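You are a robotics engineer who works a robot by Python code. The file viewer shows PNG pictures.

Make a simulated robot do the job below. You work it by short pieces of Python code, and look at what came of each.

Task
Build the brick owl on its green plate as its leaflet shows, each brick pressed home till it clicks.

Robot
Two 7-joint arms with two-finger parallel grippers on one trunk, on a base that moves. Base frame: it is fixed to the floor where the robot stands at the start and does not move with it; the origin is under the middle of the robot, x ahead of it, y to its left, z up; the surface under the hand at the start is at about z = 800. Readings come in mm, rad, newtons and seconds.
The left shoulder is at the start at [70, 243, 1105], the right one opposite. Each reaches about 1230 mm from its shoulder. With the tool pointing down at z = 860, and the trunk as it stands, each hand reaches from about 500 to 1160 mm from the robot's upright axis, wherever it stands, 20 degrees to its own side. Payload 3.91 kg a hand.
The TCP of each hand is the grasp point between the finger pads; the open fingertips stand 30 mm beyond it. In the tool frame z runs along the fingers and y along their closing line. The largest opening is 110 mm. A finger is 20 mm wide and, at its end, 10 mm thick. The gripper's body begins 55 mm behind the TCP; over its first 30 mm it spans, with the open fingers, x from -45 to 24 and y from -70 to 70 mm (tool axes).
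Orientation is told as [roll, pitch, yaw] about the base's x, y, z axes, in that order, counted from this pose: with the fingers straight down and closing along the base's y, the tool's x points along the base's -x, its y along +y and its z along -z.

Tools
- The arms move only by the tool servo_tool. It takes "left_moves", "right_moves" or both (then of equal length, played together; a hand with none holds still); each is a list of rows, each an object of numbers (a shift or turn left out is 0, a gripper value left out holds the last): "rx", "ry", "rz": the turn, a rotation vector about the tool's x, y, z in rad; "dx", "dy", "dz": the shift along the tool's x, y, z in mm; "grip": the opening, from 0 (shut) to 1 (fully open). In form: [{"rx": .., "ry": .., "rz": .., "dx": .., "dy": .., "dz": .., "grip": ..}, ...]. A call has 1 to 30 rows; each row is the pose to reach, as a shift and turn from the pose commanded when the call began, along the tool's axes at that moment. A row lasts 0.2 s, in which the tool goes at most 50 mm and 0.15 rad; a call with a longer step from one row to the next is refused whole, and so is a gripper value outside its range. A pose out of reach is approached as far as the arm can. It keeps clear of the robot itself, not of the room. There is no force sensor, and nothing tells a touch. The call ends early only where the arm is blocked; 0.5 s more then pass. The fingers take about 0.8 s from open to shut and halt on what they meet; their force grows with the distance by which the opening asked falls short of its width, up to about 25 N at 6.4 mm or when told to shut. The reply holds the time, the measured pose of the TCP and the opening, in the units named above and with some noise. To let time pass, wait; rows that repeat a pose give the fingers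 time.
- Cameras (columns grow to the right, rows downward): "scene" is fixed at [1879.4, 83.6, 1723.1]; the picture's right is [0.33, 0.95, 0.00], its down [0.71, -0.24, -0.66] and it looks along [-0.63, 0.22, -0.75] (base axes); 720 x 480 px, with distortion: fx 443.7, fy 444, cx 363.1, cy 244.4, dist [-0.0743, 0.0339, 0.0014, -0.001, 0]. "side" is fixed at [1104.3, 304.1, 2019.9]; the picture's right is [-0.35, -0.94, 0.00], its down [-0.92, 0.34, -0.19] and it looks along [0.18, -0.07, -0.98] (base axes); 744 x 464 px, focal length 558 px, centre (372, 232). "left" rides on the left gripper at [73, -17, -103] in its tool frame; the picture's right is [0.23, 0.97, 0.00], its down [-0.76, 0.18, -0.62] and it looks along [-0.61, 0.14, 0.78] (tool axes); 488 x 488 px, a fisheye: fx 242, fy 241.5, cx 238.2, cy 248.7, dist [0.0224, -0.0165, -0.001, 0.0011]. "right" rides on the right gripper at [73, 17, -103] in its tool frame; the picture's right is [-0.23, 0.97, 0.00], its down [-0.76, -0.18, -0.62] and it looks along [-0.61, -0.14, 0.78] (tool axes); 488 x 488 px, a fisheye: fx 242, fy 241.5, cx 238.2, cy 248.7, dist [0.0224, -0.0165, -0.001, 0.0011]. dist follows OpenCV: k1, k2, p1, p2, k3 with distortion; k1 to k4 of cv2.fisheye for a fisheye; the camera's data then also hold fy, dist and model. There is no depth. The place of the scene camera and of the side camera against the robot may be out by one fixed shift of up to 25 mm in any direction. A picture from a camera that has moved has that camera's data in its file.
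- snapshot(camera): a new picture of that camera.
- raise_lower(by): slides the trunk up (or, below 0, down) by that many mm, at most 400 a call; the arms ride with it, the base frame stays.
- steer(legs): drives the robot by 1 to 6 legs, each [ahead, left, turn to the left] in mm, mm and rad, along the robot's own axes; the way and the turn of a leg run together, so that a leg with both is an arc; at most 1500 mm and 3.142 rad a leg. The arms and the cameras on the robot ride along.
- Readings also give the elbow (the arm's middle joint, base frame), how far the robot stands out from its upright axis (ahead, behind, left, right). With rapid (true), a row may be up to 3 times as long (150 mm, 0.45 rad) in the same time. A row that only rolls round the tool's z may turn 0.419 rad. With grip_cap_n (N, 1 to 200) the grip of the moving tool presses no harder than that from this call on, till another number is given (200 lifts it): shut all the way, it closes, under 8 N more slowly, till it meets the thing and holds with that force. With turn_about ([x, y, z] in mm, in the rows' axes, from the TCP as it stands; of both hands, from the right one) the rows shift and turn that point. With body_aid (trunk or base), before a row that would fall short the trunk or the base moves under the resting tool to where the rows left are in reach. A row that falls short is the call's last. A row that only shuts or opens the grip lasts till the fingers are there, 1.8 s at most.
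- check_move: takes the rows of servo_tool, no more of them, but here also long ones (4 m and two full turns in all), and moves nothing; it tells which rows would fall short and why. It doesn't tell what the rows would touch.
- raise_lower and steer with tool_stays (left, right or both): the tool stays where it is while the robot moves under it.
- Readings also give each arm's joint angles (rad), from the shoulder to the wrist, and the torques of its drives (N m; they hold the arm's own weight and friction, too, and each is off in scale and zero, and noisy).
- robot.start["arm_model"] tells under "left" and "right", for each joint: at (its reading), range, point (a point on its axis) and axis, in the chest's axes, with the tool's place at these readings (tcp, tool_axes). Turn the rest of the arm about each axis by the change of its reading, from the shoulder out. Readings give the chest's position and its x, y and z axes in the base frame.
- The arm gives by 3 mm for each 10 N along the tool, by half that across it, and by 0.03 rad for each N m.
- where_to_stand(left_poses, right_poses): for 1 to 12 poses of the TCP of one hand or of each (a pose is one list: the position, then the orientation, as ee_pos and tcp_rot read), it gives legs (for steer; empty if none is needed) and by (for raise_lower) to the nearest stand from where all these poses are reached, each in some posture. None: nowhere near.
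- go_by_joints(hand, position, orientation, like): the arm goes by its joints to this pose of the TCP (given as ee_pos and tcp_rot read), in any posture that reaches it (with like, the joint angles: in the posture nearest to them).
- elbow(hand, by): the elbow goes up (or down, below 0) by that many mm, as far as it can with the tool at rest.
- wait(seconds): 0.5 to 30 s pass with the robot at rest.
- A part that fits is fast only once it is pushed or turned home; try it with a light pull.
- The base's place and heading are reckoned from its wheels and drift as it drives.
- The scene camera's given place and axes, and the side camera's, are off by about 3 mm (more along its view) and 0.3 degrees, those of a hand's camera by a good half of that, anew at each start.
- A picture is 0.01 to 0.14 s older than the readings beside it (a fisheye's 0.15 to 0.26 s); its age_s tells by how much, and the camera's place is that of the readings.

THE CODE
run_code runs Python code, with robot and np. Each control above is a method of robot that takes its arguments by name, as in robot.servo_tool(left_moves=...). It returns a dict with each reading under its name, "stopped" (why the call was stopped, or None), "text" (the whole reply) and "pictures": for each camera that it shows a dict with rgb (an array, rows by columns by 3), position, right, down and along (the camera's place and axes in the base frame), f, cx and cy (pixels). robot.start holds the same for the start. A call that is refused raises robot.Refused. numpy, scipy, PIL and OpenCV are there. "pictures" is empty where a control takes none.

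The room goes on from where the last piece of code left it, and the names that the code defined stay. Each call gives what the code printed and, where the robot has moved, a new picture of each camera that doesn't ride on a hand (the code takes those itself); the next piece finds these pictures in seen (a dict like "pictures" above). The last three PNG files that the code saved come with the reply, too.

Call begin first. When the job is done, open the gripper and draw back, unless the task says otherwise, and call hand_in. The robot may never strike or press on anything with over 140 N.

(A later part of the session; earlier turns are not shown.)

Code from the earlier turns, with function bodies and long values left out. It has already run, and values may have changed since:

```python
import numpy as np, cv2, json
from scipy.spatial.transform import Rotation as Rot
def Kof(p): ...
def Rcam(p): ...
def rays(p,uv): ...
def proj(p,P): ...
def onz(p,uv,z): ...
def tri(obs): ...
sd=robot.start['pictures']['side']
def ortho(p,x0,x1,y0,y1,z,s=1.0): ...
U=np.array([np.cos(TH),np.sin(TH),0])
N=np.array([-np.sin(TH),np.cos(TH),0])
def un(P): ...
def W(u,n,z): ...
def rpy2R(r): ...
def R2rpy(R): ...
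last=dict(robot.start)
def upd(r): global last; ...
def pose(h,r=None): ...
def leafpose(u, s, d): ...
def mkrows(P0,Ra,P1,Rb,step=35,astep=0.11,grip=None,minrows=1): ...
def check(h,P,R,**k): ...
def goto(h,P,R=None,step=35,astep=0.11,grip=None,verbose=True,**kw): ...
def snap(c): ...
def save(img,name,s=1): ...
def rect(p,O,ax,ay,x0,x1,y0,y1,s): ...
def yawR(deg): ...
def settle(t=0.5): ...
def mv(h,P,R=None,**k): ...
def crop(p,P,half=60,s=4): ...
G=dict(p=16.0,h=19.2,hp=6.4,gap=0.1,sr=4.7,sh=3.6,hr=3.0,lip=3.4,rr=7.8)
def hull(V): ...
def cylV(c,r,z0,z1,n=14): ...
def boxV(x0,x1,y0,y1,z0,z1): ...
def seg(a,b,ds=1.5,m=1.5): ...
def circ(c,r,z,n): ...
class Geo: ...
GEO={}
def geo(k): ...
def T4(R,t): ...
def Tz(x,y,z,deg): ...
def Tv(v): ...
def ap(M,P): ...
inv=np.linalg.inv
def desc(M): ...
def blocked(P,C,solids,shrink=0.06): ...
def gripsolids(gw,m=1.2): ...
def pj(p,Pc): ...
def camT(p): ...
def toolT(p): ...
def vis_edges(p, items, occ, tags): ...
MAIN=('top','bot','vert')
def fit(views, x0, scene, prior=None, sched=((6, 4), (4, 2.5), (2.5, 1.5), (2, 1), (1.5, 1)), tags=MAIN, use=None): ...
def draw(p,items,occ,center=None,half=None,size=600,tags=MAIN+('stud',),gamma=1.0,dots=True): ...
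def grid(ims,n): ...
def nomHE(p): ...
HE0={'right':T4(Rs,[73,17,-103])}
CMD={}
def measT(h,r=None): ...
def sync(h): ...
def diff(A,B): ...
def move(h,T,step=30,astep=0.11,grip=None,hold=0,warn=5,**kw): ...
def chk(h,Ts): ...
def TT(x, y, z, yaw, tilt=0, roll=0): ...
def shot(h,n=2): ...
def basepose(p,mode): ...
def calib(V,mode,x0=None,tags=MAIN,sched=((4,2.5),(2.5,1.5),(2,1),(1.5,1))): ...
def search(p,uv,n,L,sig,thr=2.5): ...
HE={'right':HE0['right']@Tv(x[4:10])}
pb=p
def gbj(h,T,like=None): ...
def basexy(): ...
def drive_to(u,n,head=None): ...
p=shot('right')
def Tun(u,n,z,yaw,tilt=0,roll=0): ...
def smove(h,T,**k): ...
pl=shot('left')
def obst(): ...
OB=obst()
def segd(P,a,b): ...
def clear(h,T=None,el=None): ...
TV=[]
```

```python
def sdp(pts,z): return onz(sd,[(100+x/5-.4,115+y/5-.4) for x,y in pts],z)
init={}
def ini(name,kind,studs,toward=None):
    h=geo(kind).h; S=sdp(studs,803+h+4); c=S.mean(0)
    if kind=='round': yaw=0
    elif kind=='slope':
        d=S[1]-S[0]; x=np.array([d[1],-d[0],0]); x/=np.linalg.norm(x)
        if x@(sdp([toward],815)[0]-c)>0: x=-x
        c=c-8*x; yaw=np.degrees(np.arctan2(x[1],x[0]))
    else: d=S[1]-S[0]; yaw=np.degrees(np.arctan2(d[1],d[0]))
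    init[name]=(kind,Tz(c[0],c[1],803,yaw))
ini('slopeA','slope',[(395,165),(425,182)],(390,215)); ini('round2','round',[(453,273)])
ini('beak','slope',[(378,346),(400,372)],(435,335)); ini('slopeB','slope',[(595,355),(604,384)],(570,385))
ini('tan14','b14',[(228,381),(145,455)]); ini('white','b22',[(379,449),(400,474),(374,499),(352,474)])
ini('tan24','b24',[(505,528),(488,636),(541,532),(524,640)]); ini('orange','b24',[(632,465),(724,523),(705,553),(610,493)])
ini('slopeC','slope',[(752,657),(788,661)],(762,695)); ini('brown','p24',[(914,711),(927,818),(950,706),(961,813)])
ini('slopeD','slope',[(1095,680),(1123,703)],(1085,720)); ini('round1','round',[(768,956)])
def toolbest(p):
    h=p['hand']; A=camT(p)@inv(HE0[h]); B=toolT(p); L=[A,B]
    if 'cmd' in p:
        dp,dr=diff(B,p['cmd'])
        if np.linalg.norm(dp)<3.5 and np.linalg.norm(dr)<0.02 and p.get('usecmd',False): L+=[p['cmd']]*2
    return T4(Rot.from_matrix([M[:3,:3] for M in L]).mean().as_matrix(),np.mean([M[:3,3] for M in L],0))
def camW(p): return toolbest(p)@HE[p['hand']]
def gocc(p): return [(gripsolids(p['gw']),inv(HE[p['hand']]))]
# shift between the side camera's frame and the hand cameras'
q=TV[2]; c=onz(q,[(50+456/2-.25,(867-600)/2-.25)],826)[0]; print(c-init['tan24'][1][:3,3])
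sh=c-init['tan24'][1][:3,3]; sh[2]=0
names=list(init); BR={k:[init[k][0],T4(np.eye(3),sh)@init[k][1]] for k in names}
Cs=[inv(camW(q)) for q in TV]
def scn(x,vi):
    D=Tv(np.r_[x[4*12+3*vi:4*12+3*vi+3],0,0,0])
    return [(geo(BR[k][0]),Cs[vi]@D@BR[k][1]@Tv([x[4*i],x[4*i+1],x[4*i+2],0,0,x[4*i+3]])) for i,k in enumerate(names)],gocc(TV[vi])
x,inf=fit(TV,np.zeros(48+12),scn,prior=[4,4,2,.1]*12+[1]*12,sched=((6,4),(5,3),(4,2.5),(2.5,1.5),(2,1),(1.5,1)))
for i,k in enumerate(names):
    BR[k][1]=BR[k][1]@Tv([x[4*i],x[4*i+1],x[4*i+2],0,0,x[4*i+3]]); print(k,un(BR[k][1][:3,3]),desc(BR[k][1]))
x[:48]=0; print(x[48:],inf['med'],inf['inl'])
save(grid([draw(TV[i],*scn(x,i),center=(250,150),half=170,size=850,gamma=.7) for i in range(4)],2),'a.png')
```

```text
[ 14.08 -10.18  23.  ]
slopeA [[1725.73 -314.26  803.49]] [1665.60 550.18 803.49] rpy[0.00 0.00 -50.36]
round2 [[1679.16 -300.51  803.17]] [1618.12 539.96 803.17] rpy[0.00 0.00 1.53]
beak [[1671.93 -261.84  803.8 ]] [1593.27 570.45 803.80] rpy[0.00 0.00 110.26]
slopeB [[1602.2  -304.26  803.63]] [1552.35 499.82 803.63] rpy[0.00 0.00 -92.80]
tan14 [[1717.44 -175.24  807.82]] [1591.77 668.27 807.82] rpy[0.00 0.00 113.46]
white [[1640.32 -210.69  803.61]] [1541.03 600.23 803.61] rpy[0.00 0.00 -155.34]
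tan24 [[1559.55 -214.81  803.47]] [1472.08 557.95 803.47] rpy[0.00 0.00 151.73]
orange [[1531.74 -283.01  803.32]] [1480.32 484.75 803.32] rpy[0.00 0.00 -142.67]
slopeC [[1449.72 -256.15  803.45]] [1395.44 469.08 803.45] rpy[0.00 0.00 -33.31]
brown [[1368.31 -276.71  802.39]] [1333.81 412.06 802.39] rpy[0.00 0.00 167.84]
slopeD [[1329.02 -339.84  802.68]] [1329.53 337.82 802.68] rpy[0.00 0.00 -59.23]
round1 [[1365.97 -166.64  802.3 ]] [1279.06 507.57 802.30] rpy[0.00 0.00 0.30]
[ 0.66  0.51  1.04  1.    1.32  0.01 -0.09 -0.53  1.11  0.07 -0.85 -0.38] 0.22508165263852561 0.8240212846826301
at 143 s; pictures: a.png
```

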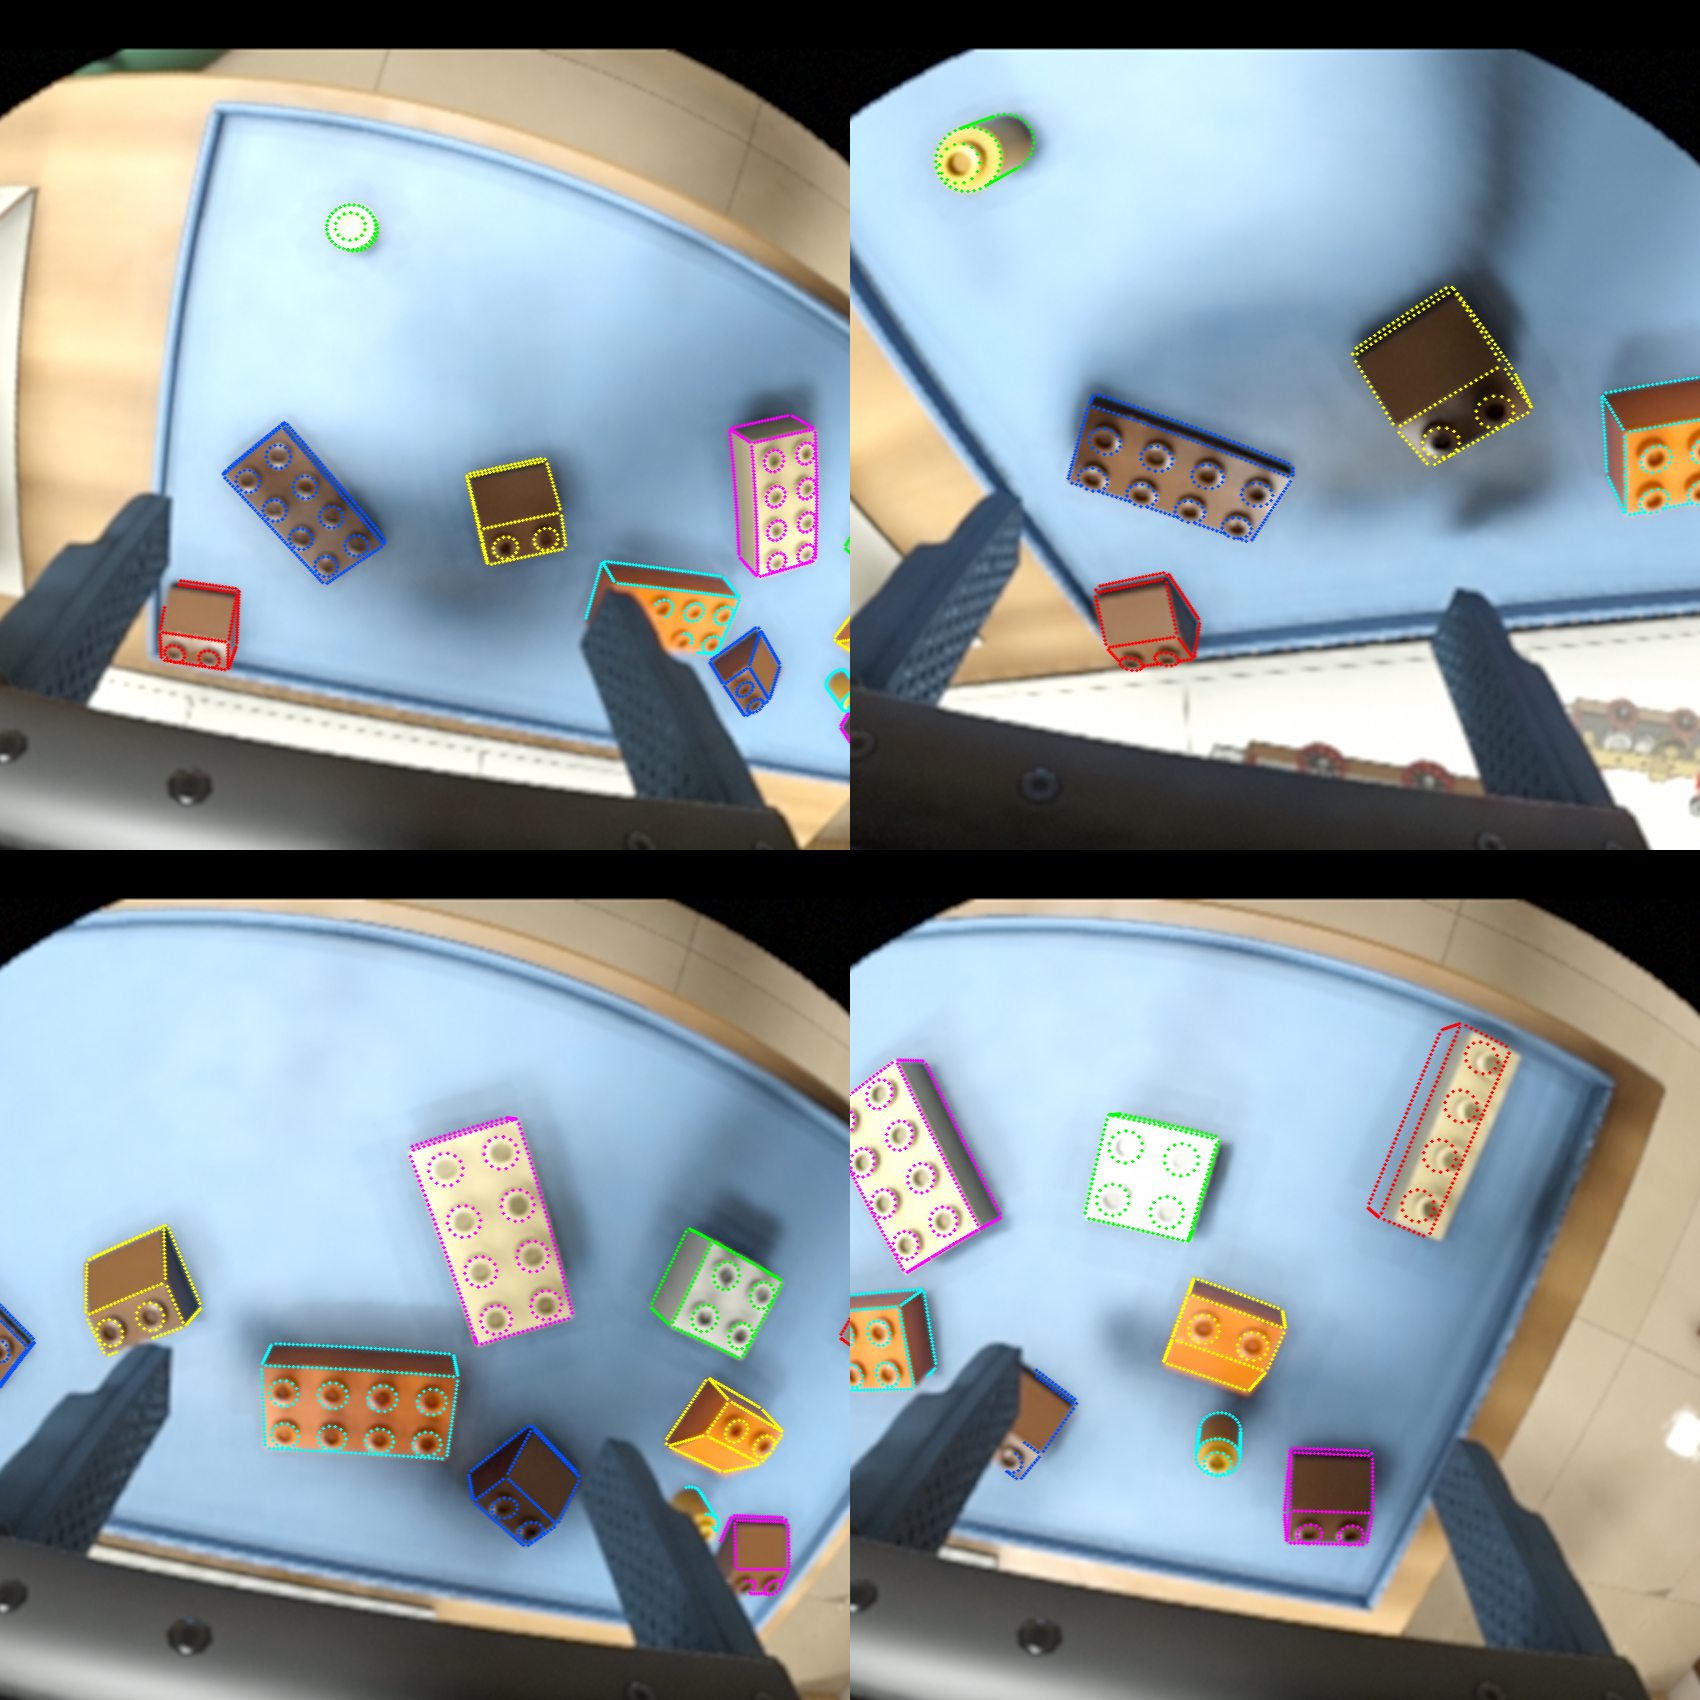

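```python
BR['tan14'][1]=Tz(*(BR['tan14'][1][:3,3]+4*U)[:2],803,113.5)
smove('left',Tun(1450,-260,920,-61.4),grip=0.55)
DV=[]
for a in[(1370,-300,880,-100,15),(1335,-330,875,-59.2)]:
    T=Tun(*a); c=clear('left',T); print(c); assert min(c.values())>25
    smove('left',T,step=20); DV.append(shot('left'))
print(clear('left'))
def fitone(views,kind,M,prior=(4,4,1.5,.1),sched=((6,4),(4,2.5),(2.5,1.5),(2,1),(1.5,1)),others=(),vs=0.6,tags=MAIN):
    Cs=[inv(camW(q)) for q in views]; nv=len(views)
    def scn(x,vi):
        D=Tv(np.r_[x[4+3*vi:7+3*vi],0,0,0]) if nv>1 else np.eye(4)
        return [(geo(kind),Cs[vi]@D@M@Tv([x[0],x[1],x[2],0,0,x[3]]))],gocc(views[vi])+[(geo(k).solids,Cs[vi]@D@Mo) for k,Mo in others]
    n=4+(3*nv if nv>1 else 0)
    x,inf=fit(views,np.zeros(n),scn,prior=list(prior)+[vs]*(n-4),sched=sched,tags=tags)
    return M@Tv([x[0],x[1],x[2],0,0,x[3]]),inf,[scn(x,i) for i in range(nv)]
M,inf,S=fitone(DV,'slope',BR['slopeD'][1]); print(desc(M),un(M[:3,3]),inf['med'],inf['inl'])
save(grid([draw(DV[i],*S[i],half=50,size=800,gamma=.7) for i in range(2)],2),'a.png')
```

```text
{'fore': 107, 'wrist': 98, 'body': 51, 'cam': 144, 'fing': 57}
{'fore': 44, 'wrist': 51, 'body': 61, 'cam': 43, 'fing': 52}
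{'fore': 43, 'wrist': 50, 'body': 61, 'cam': 43, 'fing': 52}
[1330.94 338.36 801.91] rpy[0.00 0.00 -60.00] [[1330.52 -340.04  801.91]] 0.22249010874993513 0.8326848249027238
at 150 s; pictures: scene, side, a.png
```

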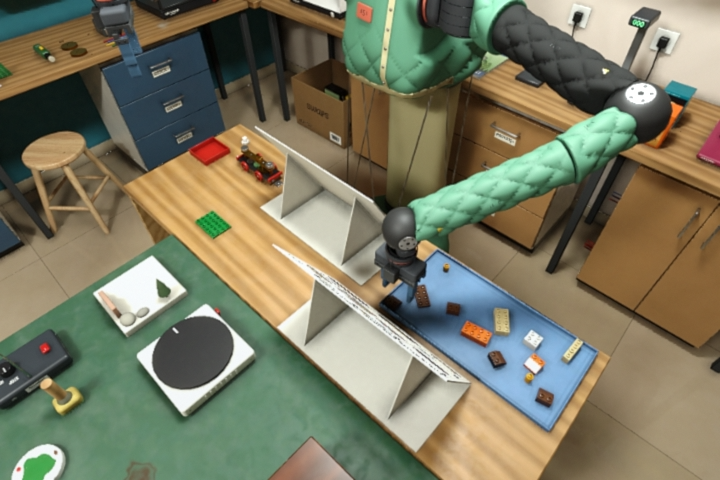

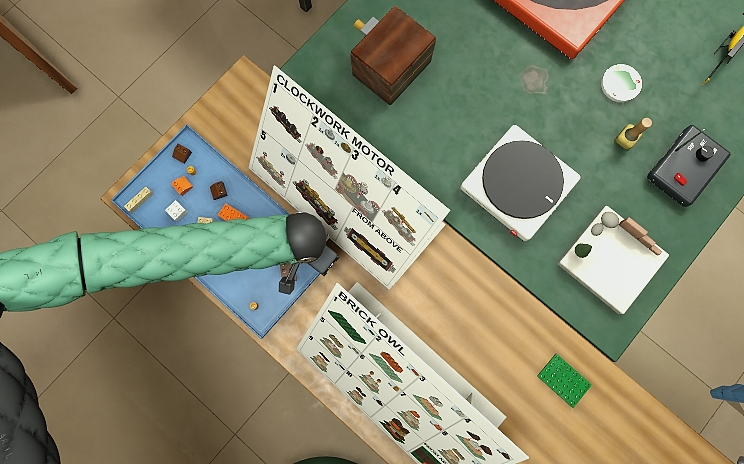

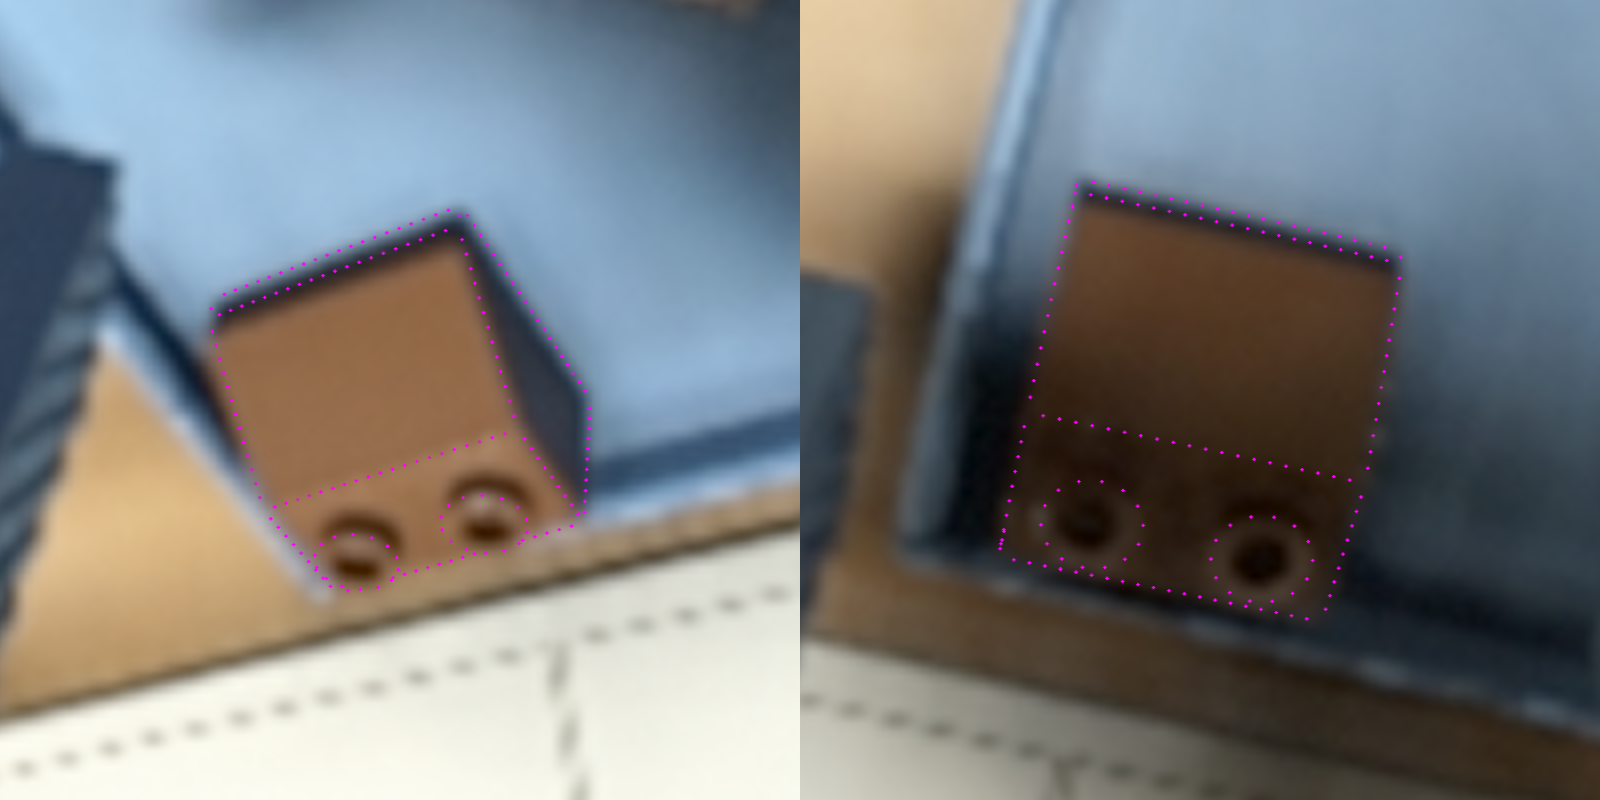

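```python
def pW(p):
    C=camW(p); q=dict(p); q['position']=C[:3,3]; q['right'],q['down'],q['along']=C[:3,0],C[:3,1],C[:3,2]; return q
ims=[]
for q in [DV[0],TV[1],DV[1],TV[2]]:
    q=pW(q)
    u=1400 if q['tP']@U<1500 else 1480
    ns=np.arange(-345,-385,-0.25)
    pr=np.mean([cv2.remap(q['rgb'],*[a.reshape(1,-1).astype(np.float32) for a in proj(q,[W(uu,n,803) for n in ns]).T],cv2.INTER_CUBIC)[0] for uu in np.arange(u-20,u+20,2)],0)
    g=np.linalg.norm(np.gradient(pr,axis=0),axis=1)
    pk=[i for i in range(1,len(g)-1) if g[i]>g[i-1] and g[i]>=g[i+1] and g[i]>1.2]
    print(un(q['position'])[0],[(ns[i],pr[min(i+4,len(ns)-1)].astype(int).tolist()) for i in pk])
    ims.append(rect(q,W(1280,-300,803),U,-N,0,160,0,90,5))
save(grid(ims,2),'a.png')
```

```text
[1417.31 -212.35  961.31] [(np.float64(-346.25), [77, 109, 139]), (np.float64(-348.0), [82, 115, 147]), (np.float64(-349.25), [86, 120, 153]), (np.float64(-351.0), [92, 128, 162]), (np.float64(-358.5), [84, 115, 145]), (np.float64(-359.25), [79, 109, 139]), (np.float64(-360.75), [73, 100, 126]), (np.float64(-364.25), [34, 52, 73]), (np.float64(-371.25), [55, 78, 103]), (np.float64(-376.5), [81, 76, 73]), (np.float64(-382.25), [42, 40, 37]), (np.float64(-384.5), [56, 59, 58])]
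[1437.08 -171.44  951.82] [(np.float64(-359.5), [121, 165, 204]), (np.float64(-364.75), [62, 95, 130]), (np.float64(-365.25), [53, 85, 121]), (np.float64(-374.75), [105, 145, 186]), (np.float64(-381.0), [59, 73, 86])]
[1314.35 -257.27  978.17] [(np.float64(-374.25), [26, 33, 37])]
[1523.36 -186.64 1002.45] [(np.float64(-362.5), [117, 158, 195]), (np.float64(-368.5), [55, 84, 117]), (np.float64(-374.75), [103, 140, 179]), (np.float64(-380.25), [135, 123, 111])]
at 150 s; pictures: a.png
```

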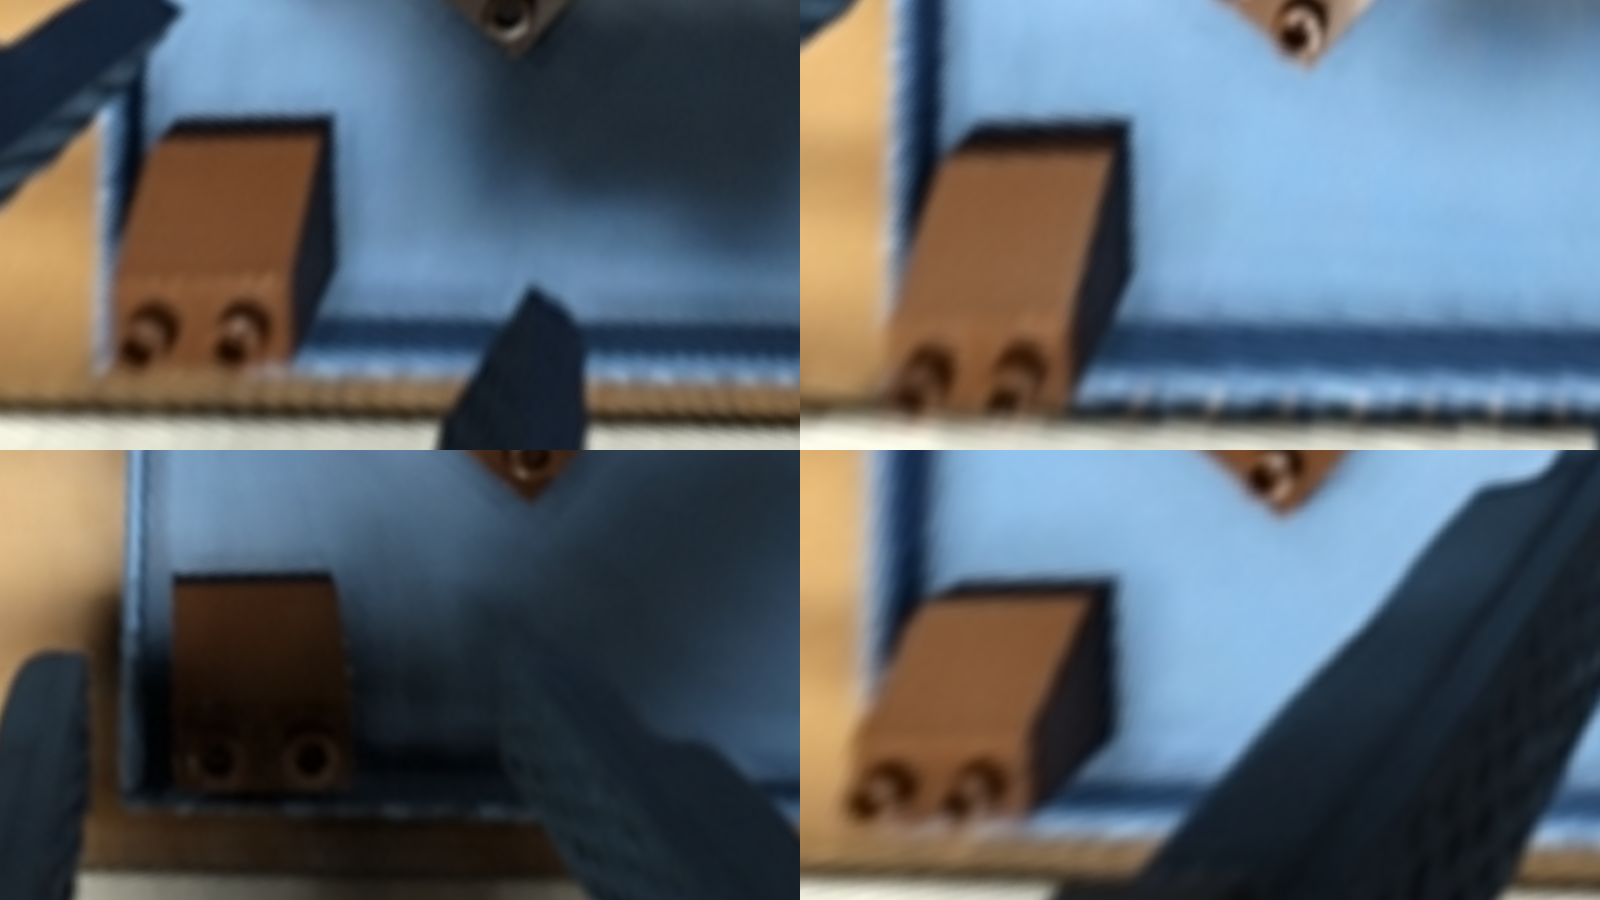

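```python
BR['slopeD'][1]=M; M[2,3]=803
def graspT(M,yawrel=0,off=(0,0),tip=7):
    # tool over brick M; yawrel=0: camera on the brick's -x side, closing along its y. tip: fingertip height over the brick's underside
    return M@T4(yawR(yawrel),[off[0],off[1],tip+30])
def up(T,d): return T4(np.eye(3),[0,0,d])@T
def grip(h,g,n=1,**kw):
    return upd(robot.servo_tool(**{h+'_moves':[dict(grip=float(g))]*n},**kw))
Tg=graspT(M,0,(5,0),10.3)
print(clear('left',Tg))
smove('left',up(Tg,16),grip=0.42,step=10,hold=2)
p=shot('left'); M2,inf,S=fitone([p],'slope',M,prior=(3,3,.5,.05),sched=((3,2),(2,1),(1.5,1))); print(desc(M2),inf['inl'],p['gw'])
im1=draw(p,*S[0],half=70,size=700,gamma=.6)
assert np.linalg.norm(M2[:2,3]-M[:2,3])<3
smove('left',Tg,step=6); settle(); print(diff(CMD['left'],measT('left')))
grip('left',0); settle(); print(last['left_grip_width'],diff(CMD['left'],measT('left')))
smove('left',up(Tg,30),step=8); p=shot('left'); print(p['gw'])
Mh=toolbest(p)@inv(Tg)@M
M2,inf,S=fitone([p],'slope',Mh,prior=(3,3,2,.05),sched=((3,2),(2,1),(1.5,1))); print(desc(inv(toolbest(p))@M2),inf['inl'])
save(np.hstack([im1,draw(p,*S[0],half=70,size=700,gamma=.6)]),'a.png')
```

```text
{'fore': 50, 'wrist': 32, 'body': 33, 'cam': 43, 'fing': 24}
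[1331.48 338.83 803.32] rpy[0.00 0.00 -60.52] 0.7032258064516129 46.7
(array([ 1.26, -0.23,  0.4 ]), array([-0.,  0.,  0.]))
30.7 (array([ 1.66, -0.23,  0.3 ]), array([ 0., -0., -0.]))
30.7
[5.97 -1.51 39.69] rpy[180.00 0.00 179.92] 0.6741573033707865
at 157 s; pictures: scene, side, a.png
```

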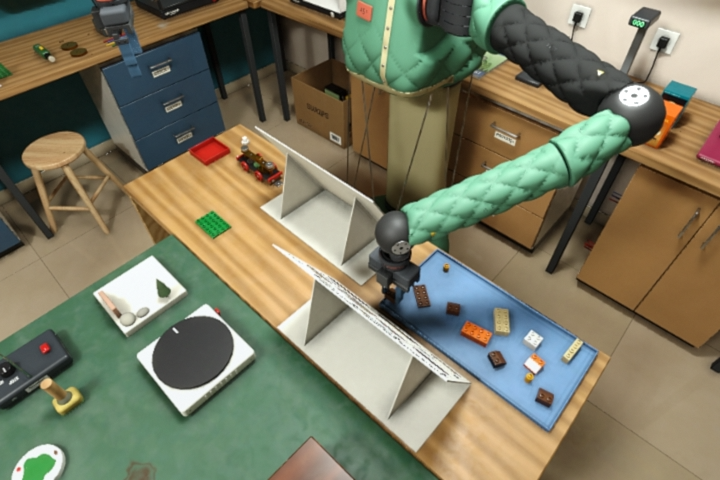

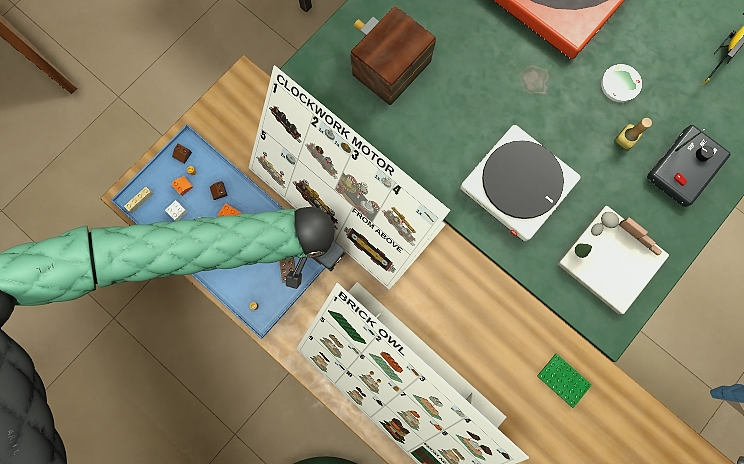

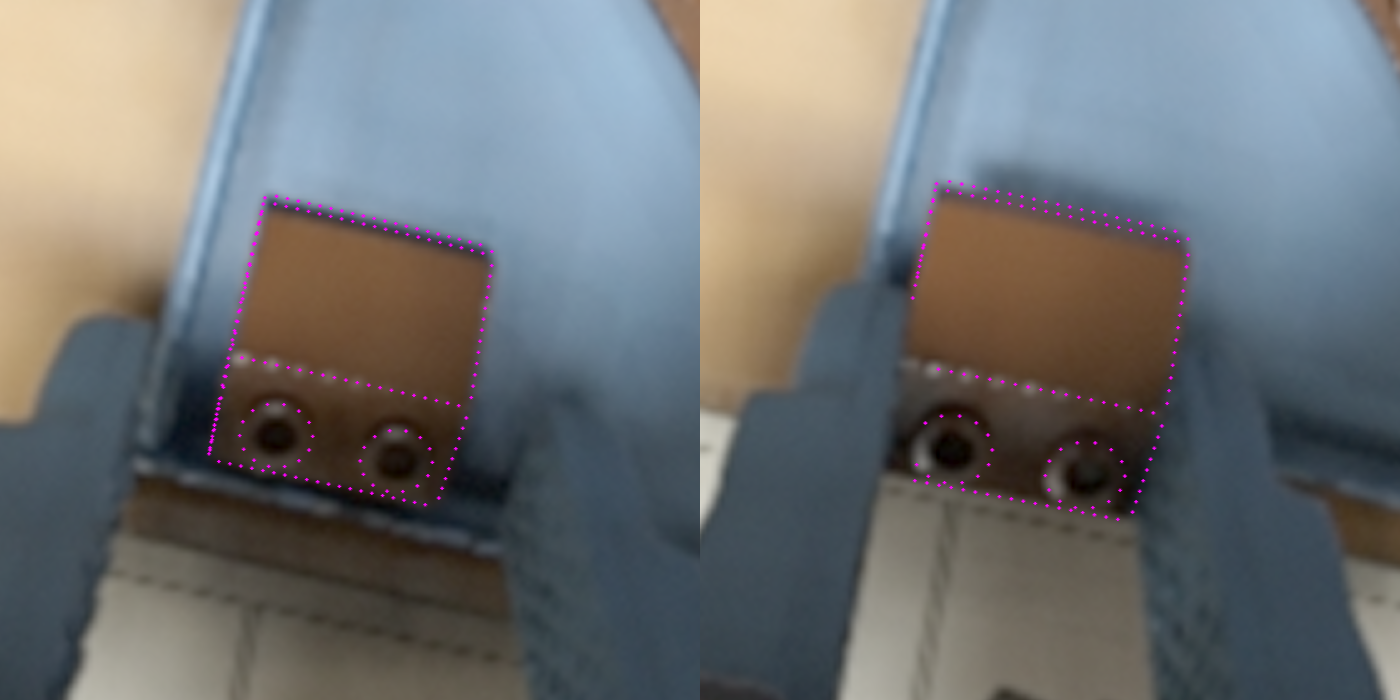

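```python
Pn=W(1462,-180,803); Mn=Tz(Pn[0],Pn[1],803,-60)
Tn=graspT(Mn,0,(5,0),10.3)
smove('left',Tun(1400,-270,880,-60),step=20)
smove('left',up(Tn,35),step=20); smove('left',up(Tn,0.3),step=6,hold=1)
grip('left',0.42); settle()
smove('left',up(Tn,40),step=10); p=shot('left')
M2,inf,S=fitone([p],'slope',Mn); print(desc(M2),inf['inl']); BR['slopeD'][1]=M2
save(draw(p,*S[0],half=90,size=600,gamma=.7),'a.png')
smove('left',Tun(1450,-220,1270,-61.4),grip=1)
smove('left',Tun(1260,-280,1270,-61.4))
print(last['text'],un(last['left_elbow']))
```

```text
[1368.20 542.43 804.02] rpy[0.00 0.00 -60.60] 0.8258064516129032
time: 169.7
left_ee_pos: [1240.0, 356.7, 1269.7]
left_tcp_rot: [0.001, 0.0, -1.07]
left_grip_width: 110.0
left_joint angles: [1.688, 1.29, -1.321, 2.11, 1.784, -1.857, 0.846]
left_joint torques: [28.55, -2.89, 12.37, -7.79, 0.41, -0.12, -0.03]
left_elbow: [1359.8, 829.9, 1316.7]
right_ee_pos: [837.8, -88.8, 1299.5]
right_tcp_rot: [0.001, 0.003, -1.588]
right_grip_width: 110.1
right_joint angles: [1.758, 0.668, -1.431, 1.672, -1.4, 1.803, -1.583]
right_joint torques: [38.56, -1.63, 14.1, -1.01, 0.16, -0.39, -0.18]
right_elbow: [345.3, -27.2, 1375.8]
left joints allow a turn about the tool's z of: [3.84, -2.094]
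trunk travel left (down, up): [-728.0, 212.0]
robot x, y, heading: [580.8, 683.2, -1.068]
stands out: [862.0, 270.0, 842.0, 635.0]
chest position: [586.8, 672.6, 1284.5]
chest axes: [[0.4856, -0.8741, -0.0096], [0.8741, 0.4857, -0.0014], [0.0059, -0.0077, 1.0]] [[1591.15   77.71 1316.7 ]]
at 170 s; pictures: scene, side, a.png
```

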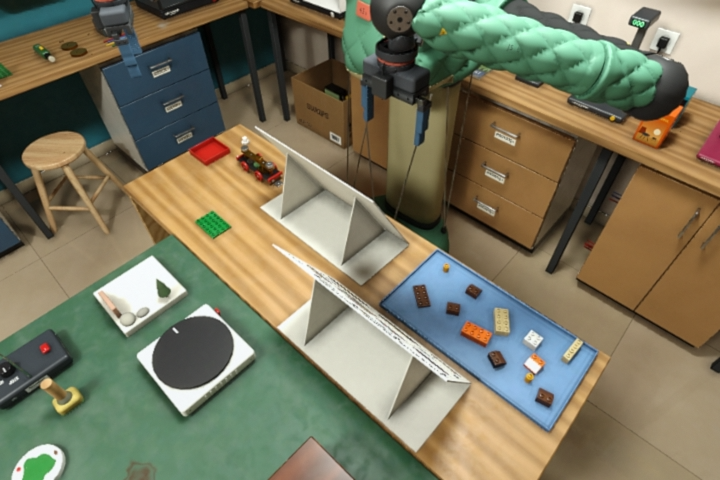

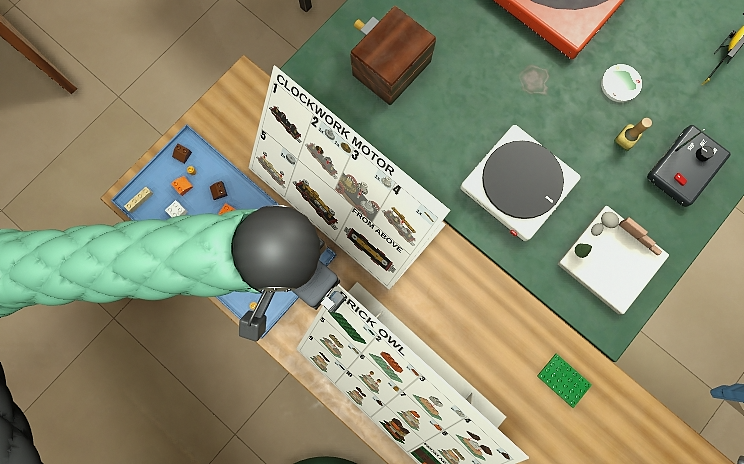

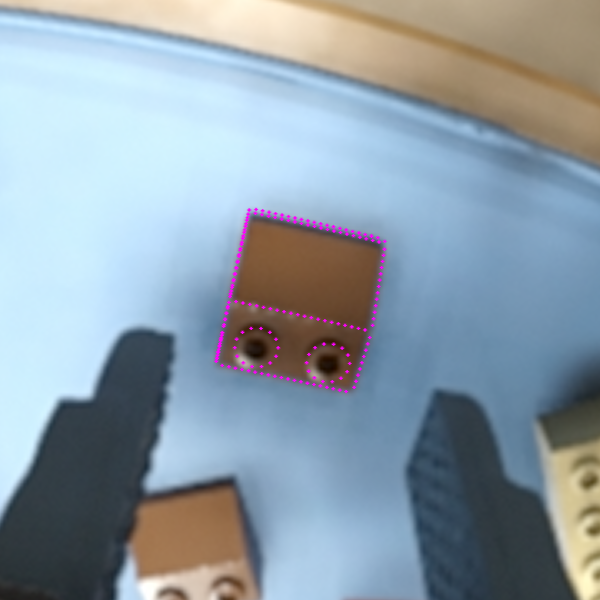

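```python
ODO=np.eye(4)   # map -> present wheel-reckoned frame
def coarse(p,items,rng=20,stp=1.5,center=None,yaws=(0,)):
    # items in world frame; returns planar correction D (world)
    Ci=inv(camW(p)); it=[(geo(k),Ci@M) for k,M in items]; E=vis_edges(p,it,gocc(p),MAIN)
    Pw=np.vstack([ap(M,e['P']) for (k,M),e in zip(items,E)]); n=np.vstack([e['n'] for e in E])
    im=cv2.GaussianBlur(p['rgb'].astype(np.float32),(0,0),1.0); gx=cv2.Sobel(im,cv2.CV_32F,1,0)/8; gy=cv2.Sobel(im,cv2.CV_32F,0,1)/8
    c=Pw.mean(0); best=(-1,None)
    for yw in yaws:
      for dx in np.arange(-rng,rng+.1,stp):
        for dy in np.arange(-rng,rng+.1,stp):
            D=Tz(c[0]+dx,c[1]+dy,0,yw)@Tz(-c[0],-c[1],0,0)
            uv=pj(p,ap(Ci@D,Pw)).astype(np.float32)[None]
            a=cv2.remap(gx,uv[...,0],uv[...,1],cv2.INTER_LINEAR)[0]; b=cv2.remap(gy,uv[...,0],uv[...,1],cv2.INTER_LINEAR)[0]
            s=np.sqrt(np.linalg.norm(a*n[:,:1]+b*n[:,1:],axis=1)).mean()
            if s>best[0]: best=(s,D)
    return best[1]
def fitgroup(p,items,prior=(4,4,1,.03),sched=((3,2),(2.5,1.5),(2,1),(1.5,1)),occ=(),tags=MAIN):
    Ci=inv(camW(p)); c=np.mean([M[:3,3] for k,M in items],0); Tc=T4(np.eye(3),c)
    Df=lambda x:Tc@Tv([x[0],x[1],x[2],0,0,x[3]])@inv(Tc)
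    scn=lambda x,vi:([(geo(k),Ci@Df(x)@M) for k,M in items],gocc(p)+list(occ))
    x,inf=fit([p],np.zeros(4),scn,prior=prior,sched=sched,tags=tags)
    return Df(x),inf,scn(x,0)
def relocate(p,items,rng=21):
    global ODO
    it=[(k,ODO@M) for k,M in items]; D=coarse(p,it,rng); it=[(k,D@M) for k,M in it]
    D2,inf,S=fitgroup(p,it); D=D2@D; dz=D[2,3]; D[2,3]=0; c=np.mean([(ODO@M)[:3,3] for k,M in items],0)
    print('relocate: shift',ap(D,c)-c,'dz %.1f yaw %.2f inl %.2f'%(dz,np.degrees(np.arctan2(D[1,0],D[0,0])),inf['inl']))
    ODO=D@ODO
    return inf,S
def Tm(*a): return ODO@Tun(*a)
OB0=obst()
def clear2(h,T=None):
    global OB
    OB=ap(ODO,OB0); return clear(h,T)
def go_stand(u,n=320):
    assert measT('right')[2,3]>1180 and measT('left')[2,3]>1180
    P=un(ap(ODO,W(u,n,0)))[0]; hd=-61.4+np.degrees(np.arctan2(ODO[1,0],ODO[0,0]))
    B,h=basexy()
    drive_to(P[0],P[1],hd if abs(np.degrees(h)-hd)>1.0 else None)
    sync('right'); sync('left')
def tray_items(): return [tuple(v) for v in BR.values()]
sync('right'); smove('right',Tun(700,-380,1250,-61.4))
go_stand(1650)
smove('right',Tm(1530,-270,1150,-61.4)); print(clear2('right'),un(last['right_elbow']),last['right_joint angles'])
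smove('right',Tm(1530,-280,1000,-61.4)); print(clear2('right'),un(last['right_elbow']),last['right_joint angles'])
p=shot('right'); inf,S=relocate(p,tray_items())
save(draw(p,*S,size=1000,tags=MAIN),'a.png')
```

```text
base [1649.91  323.58] -61.94
{'fore': 215, 'wrist': 249, 'body': 239, 'cam': 350, 'fing': 242} [[1041.72 -146.2  1294.7 ]] [1.564, 0.794, -1.445, 2.217, -1.51, 1.667, -1.723]
{'fore': 116, 'wrist': 167, 'body': 169, 'cam': 273, 'fing': 160} [[1043.4  -141.88 1218.2 ]] [1.398, 0.791, -1.573, 2.18, -1.749, 1.534, -1.756]
relocate: shift [-1.49  2.55  0.  ] dz 0.5 yaw -0.35 inl 0.82
at 182 s; pictures: scene, side, a.png
```

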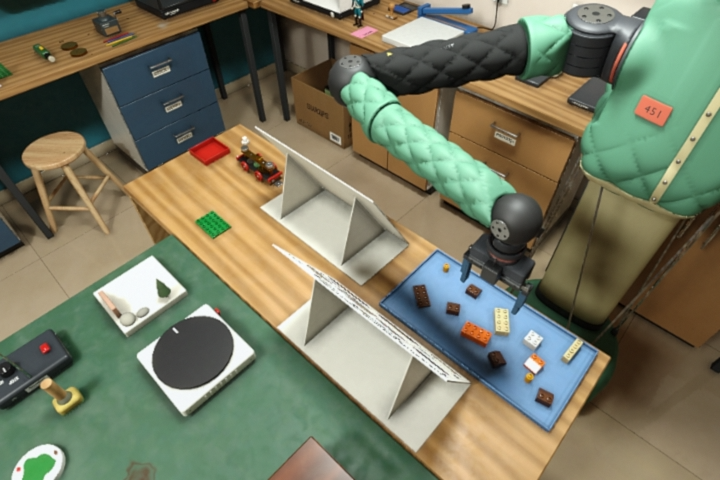

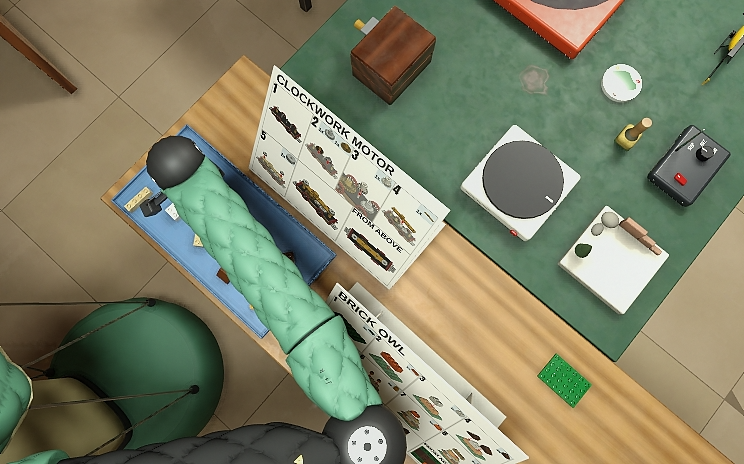

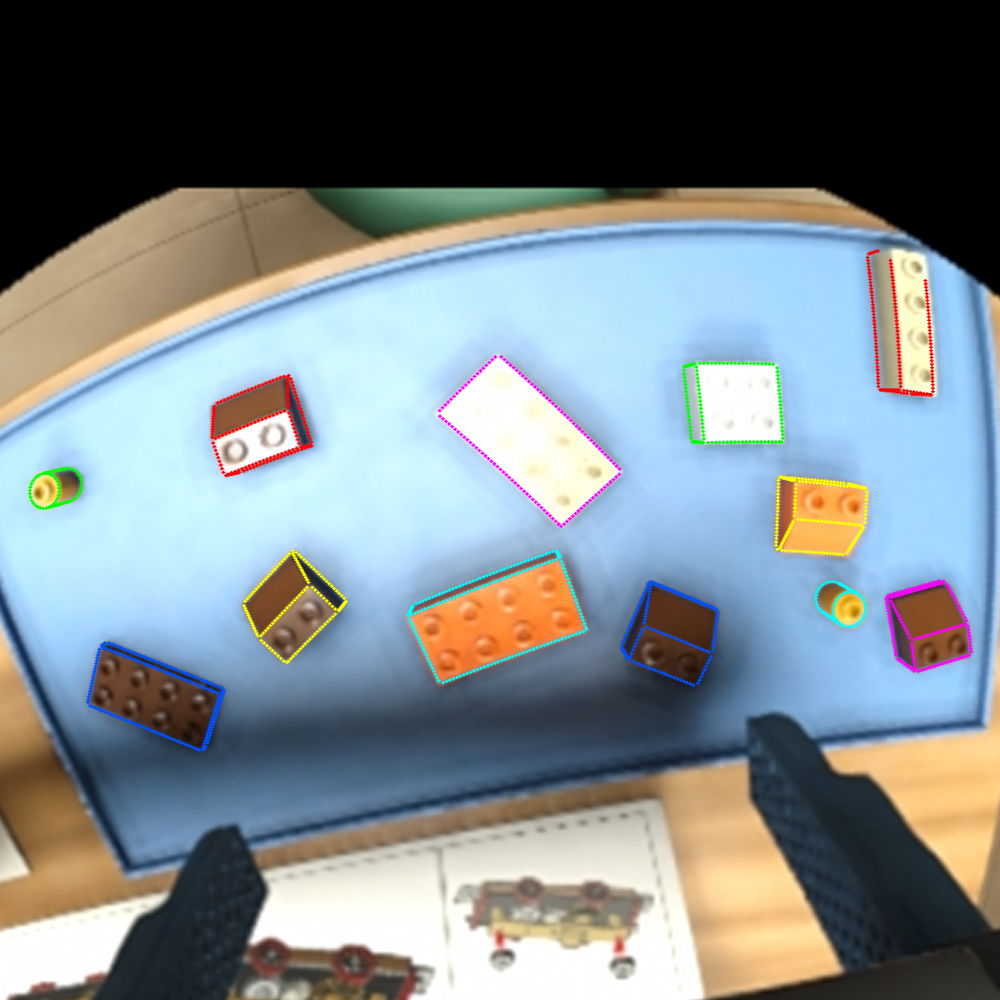

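```python
def safemove(T,h='right',seglen=70,minc=22,**k):
    # straight move in pieces, checking the leaflets' clearance with the elbow as read
    t=chk(h,[T])
    if 'every row' not in t: raise RuntimeError(t)
    A=CMD[h].copy(); rv=Rot.from_matrix(A[:3,:3].T@T[:3,:3]).as_rotvec()
    L=np.linalg.norm(T[:3,3]-A[:3,3]); f=0
    while f<1:
        c0=min(clear2(h).values())
        f=min(1,f+min(max(seglen,c0*0.9)/max(L,1e-6),(0.6 if c0<100 else 1.6)/max(np.linalg.norm(rv),1e-6)))
        M=T4(A[:3,:3]@Rot.from_rotvec(rv*f).as_matrix(),A[:3,3]*(1-f)+T[:3,3]*f) if f<1 else T
        c=clear2(h,M)
        if min(c.values())<minc: raise RuntimeError('too close %s'%c)
        move(h,M,**k)
    return clear2(h)
smove('right',Tm(1520,-330,1250,-61.4))
go_stand(1790,350)
print(safemove(Tm(1530,-290,1000,-61.4)),un(last['right_elbow']),last['right_joint angles'])
p=shot('right'); inf,S=relocate(p,tray_items())
print(desc(ODO@BR['orange'][1]))
```

```text
base [1793.72  354.41] -62.34
{'fore': 160, 'wrist': 156, 'body': 158, 'cam': 262, 'fing': 149} [[1103.56  -17.96 1232.7 ]] [1.396, 1.031, -1.553, 2.129, -1.721, 1.501, -2.044]
relocate: shift [ 0.02 -0.83  0.  ] dz 0.2 yaw -0.11 inl 0.84
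[1478.45 486.56 803.32] rpy[0.00 0.00 -143.13]
at 192 s; pictures: scene, side
```

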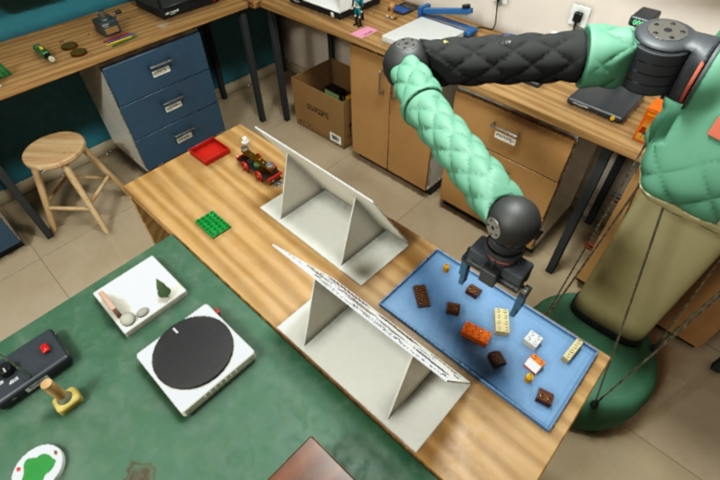

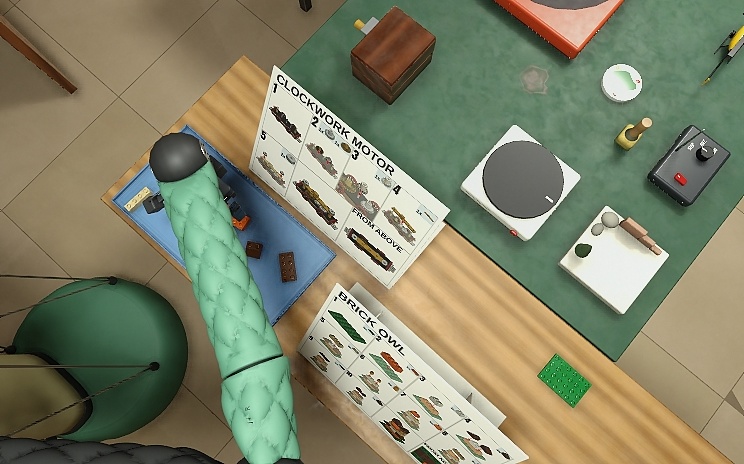

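```python
G['sh']=4.3; G['lip']=4.2; GEO.clear()
def resync(h='right'):
    T=measT(h); y=np.degrees(R2rpy(T[:3,:3])[2]); gbj(h,TT(*T[:3,3],y),like=last[h+'_joint angles']); settle()
def shotc(h='right',n=2):
    p=shot(h,n); p['usecmd']=True; return p
def yawof(T): return np.degrees(R2rpy(T[:3,:3])[2])
def q7for(yaw):
    d=(yaw-yawof(CMD['right'])+180)%360-180; q=last['right_joint angles'][6]-np.radians(d)
    opts=[(abs(q+k*2*np.pi),d-k*360,q+k*2*np.pi) for k in(-1,0,1)]
    return min(opts)[1:]
def turn_to(yaw,**k):
    d,q=q7for(yaw)
    if abs(q)>2.85: raise RuntimeError('q7 would be %.2f'%q)
    n=int(np.ceil(abs(d)/60))
    for i in range(n):
        T=CMD['right']@Tz(0,0,0,-d/n); c=clear2('right',T)
        if min(c.values())<22: raise RuntimeError('too close %s'%c)
        smove('right',T,astep=0.14)
def outline(kind,M):
    g=geo(kind)
    if kind=='round': P=circ((0,0),8,0,24)[0]
    else: P=np.vstack([seg(a+(0,),b+(0,),1,0)[0] for a,b in[((-g.a,-g.b),(g.a,-g.b)),((g.a,-g.b),(g.a,g.b)),((g.a,g.b),(-g.a,g.b)),((-g.a,g.b),(-g.a,-g.b))]])
    return ap(M,P)
def fingerroom(Tg,op,skip):
    out={}
    for k,(kind,M) in BR.items():
        if k==skip: continue
        P=ap(inv(Tg),outline(kind,ODO@M)); dx=np.maximum(np.abs(P[:,0])-10,0); dy=np.maximum(np.abs(np.abs(P[:,1])-op/2-6)-6,0)
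        d=np.hypot(dx,dy).min()
        if d<15: out[k]=round(d,1)
    F=un(ap(inv(ODO)@Tg,[[x,y,30] for x in(-10,10) for y in(-op/2-11,op/2+11)]))
    out['rim']=round(min(F[:,0].min()-1310,1765-F[:,0].max(),F[:,1].min()+364,-135-F[:,1].max()),1)
    return out
PK={}
def hover(name,yawrel,op,off=(0,0),tip=7):
    kind,M=BR[name]; M=ODO@M; M[2,3]=803
    Tg=graspT(M,yawrel,off,tip)
    print('q7',q7for(yawof(Tg)),'room',fingerroom(Tg,op,name))
    A=CMD['right'].copy(); A[:2,3]=Tg[:2,3]; A[2,3]=max(A[2,3],960); safemove(A); turn_to(yawof(Tg))
    print(safemove(up(Tg,45),grip=op/110,step=25))
    p=shotc(); D=coarse(p,[(kind,M)],6,1.0,yaws=(0,) if kind=='round' else (-3,0,3))
    oth=[(k,ODO@Mo) for n_,(k,Mo) in BR.items() if n_!=name and np.linalg.norm((ODO@Mo)[:3,3]-M[:3,3])<70]
    M2,inf,S=fitone([p],kind,D@M,prior=(3,3,.3,.1 if kind!='round' else 1e-4),sched=((3,2),(2.5,1.5),(2,1),(1.5,1)),others=oth)
    print('hover fit',desc(M2),'moved',M2[:3,3]-M[:3,3],'inl %.2f'%inf['inl'])
    M2[2,3]=803; BR[name][1]=inv(ODO)@M2
    PK.update(name=name,kind=kind,yawrel=yawrel,op=op,off=off,tip=tip,oth=oth)
    print('room',fingerroom(graspT(M2,yawrel,off,tip),op,name))
    return draw(p,*S[0],half=75,size=600,gamma=.75)
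safemove(Tm(1530,-290,1150,-61.4)); resync(); print(diff(CMD['right'],measT('right')))
im=hover('orange',0,46); save(im,'a.png')
```

```text
(array([ 1.1, -0.8,  0.8]), array([ 0.,  0., -0.]))
q7 (np.float64(-81.48391312338413), np.float64(-0.6168374285879306)) room {'rim': np.float64(45.9)}
{'fore': 120, 'wrist': 104, 'body': 67, 'cam': 145, 'fing': 63}
hover fit [1478.19 487.53 803.20] rpy[0.00 0.00 -142.88] moved [-0.25  0.97  0.2 ] inl 0.94
room {'rim': np.float64(46.8)}
at 204 s; pictures: scene, side, a.png
```

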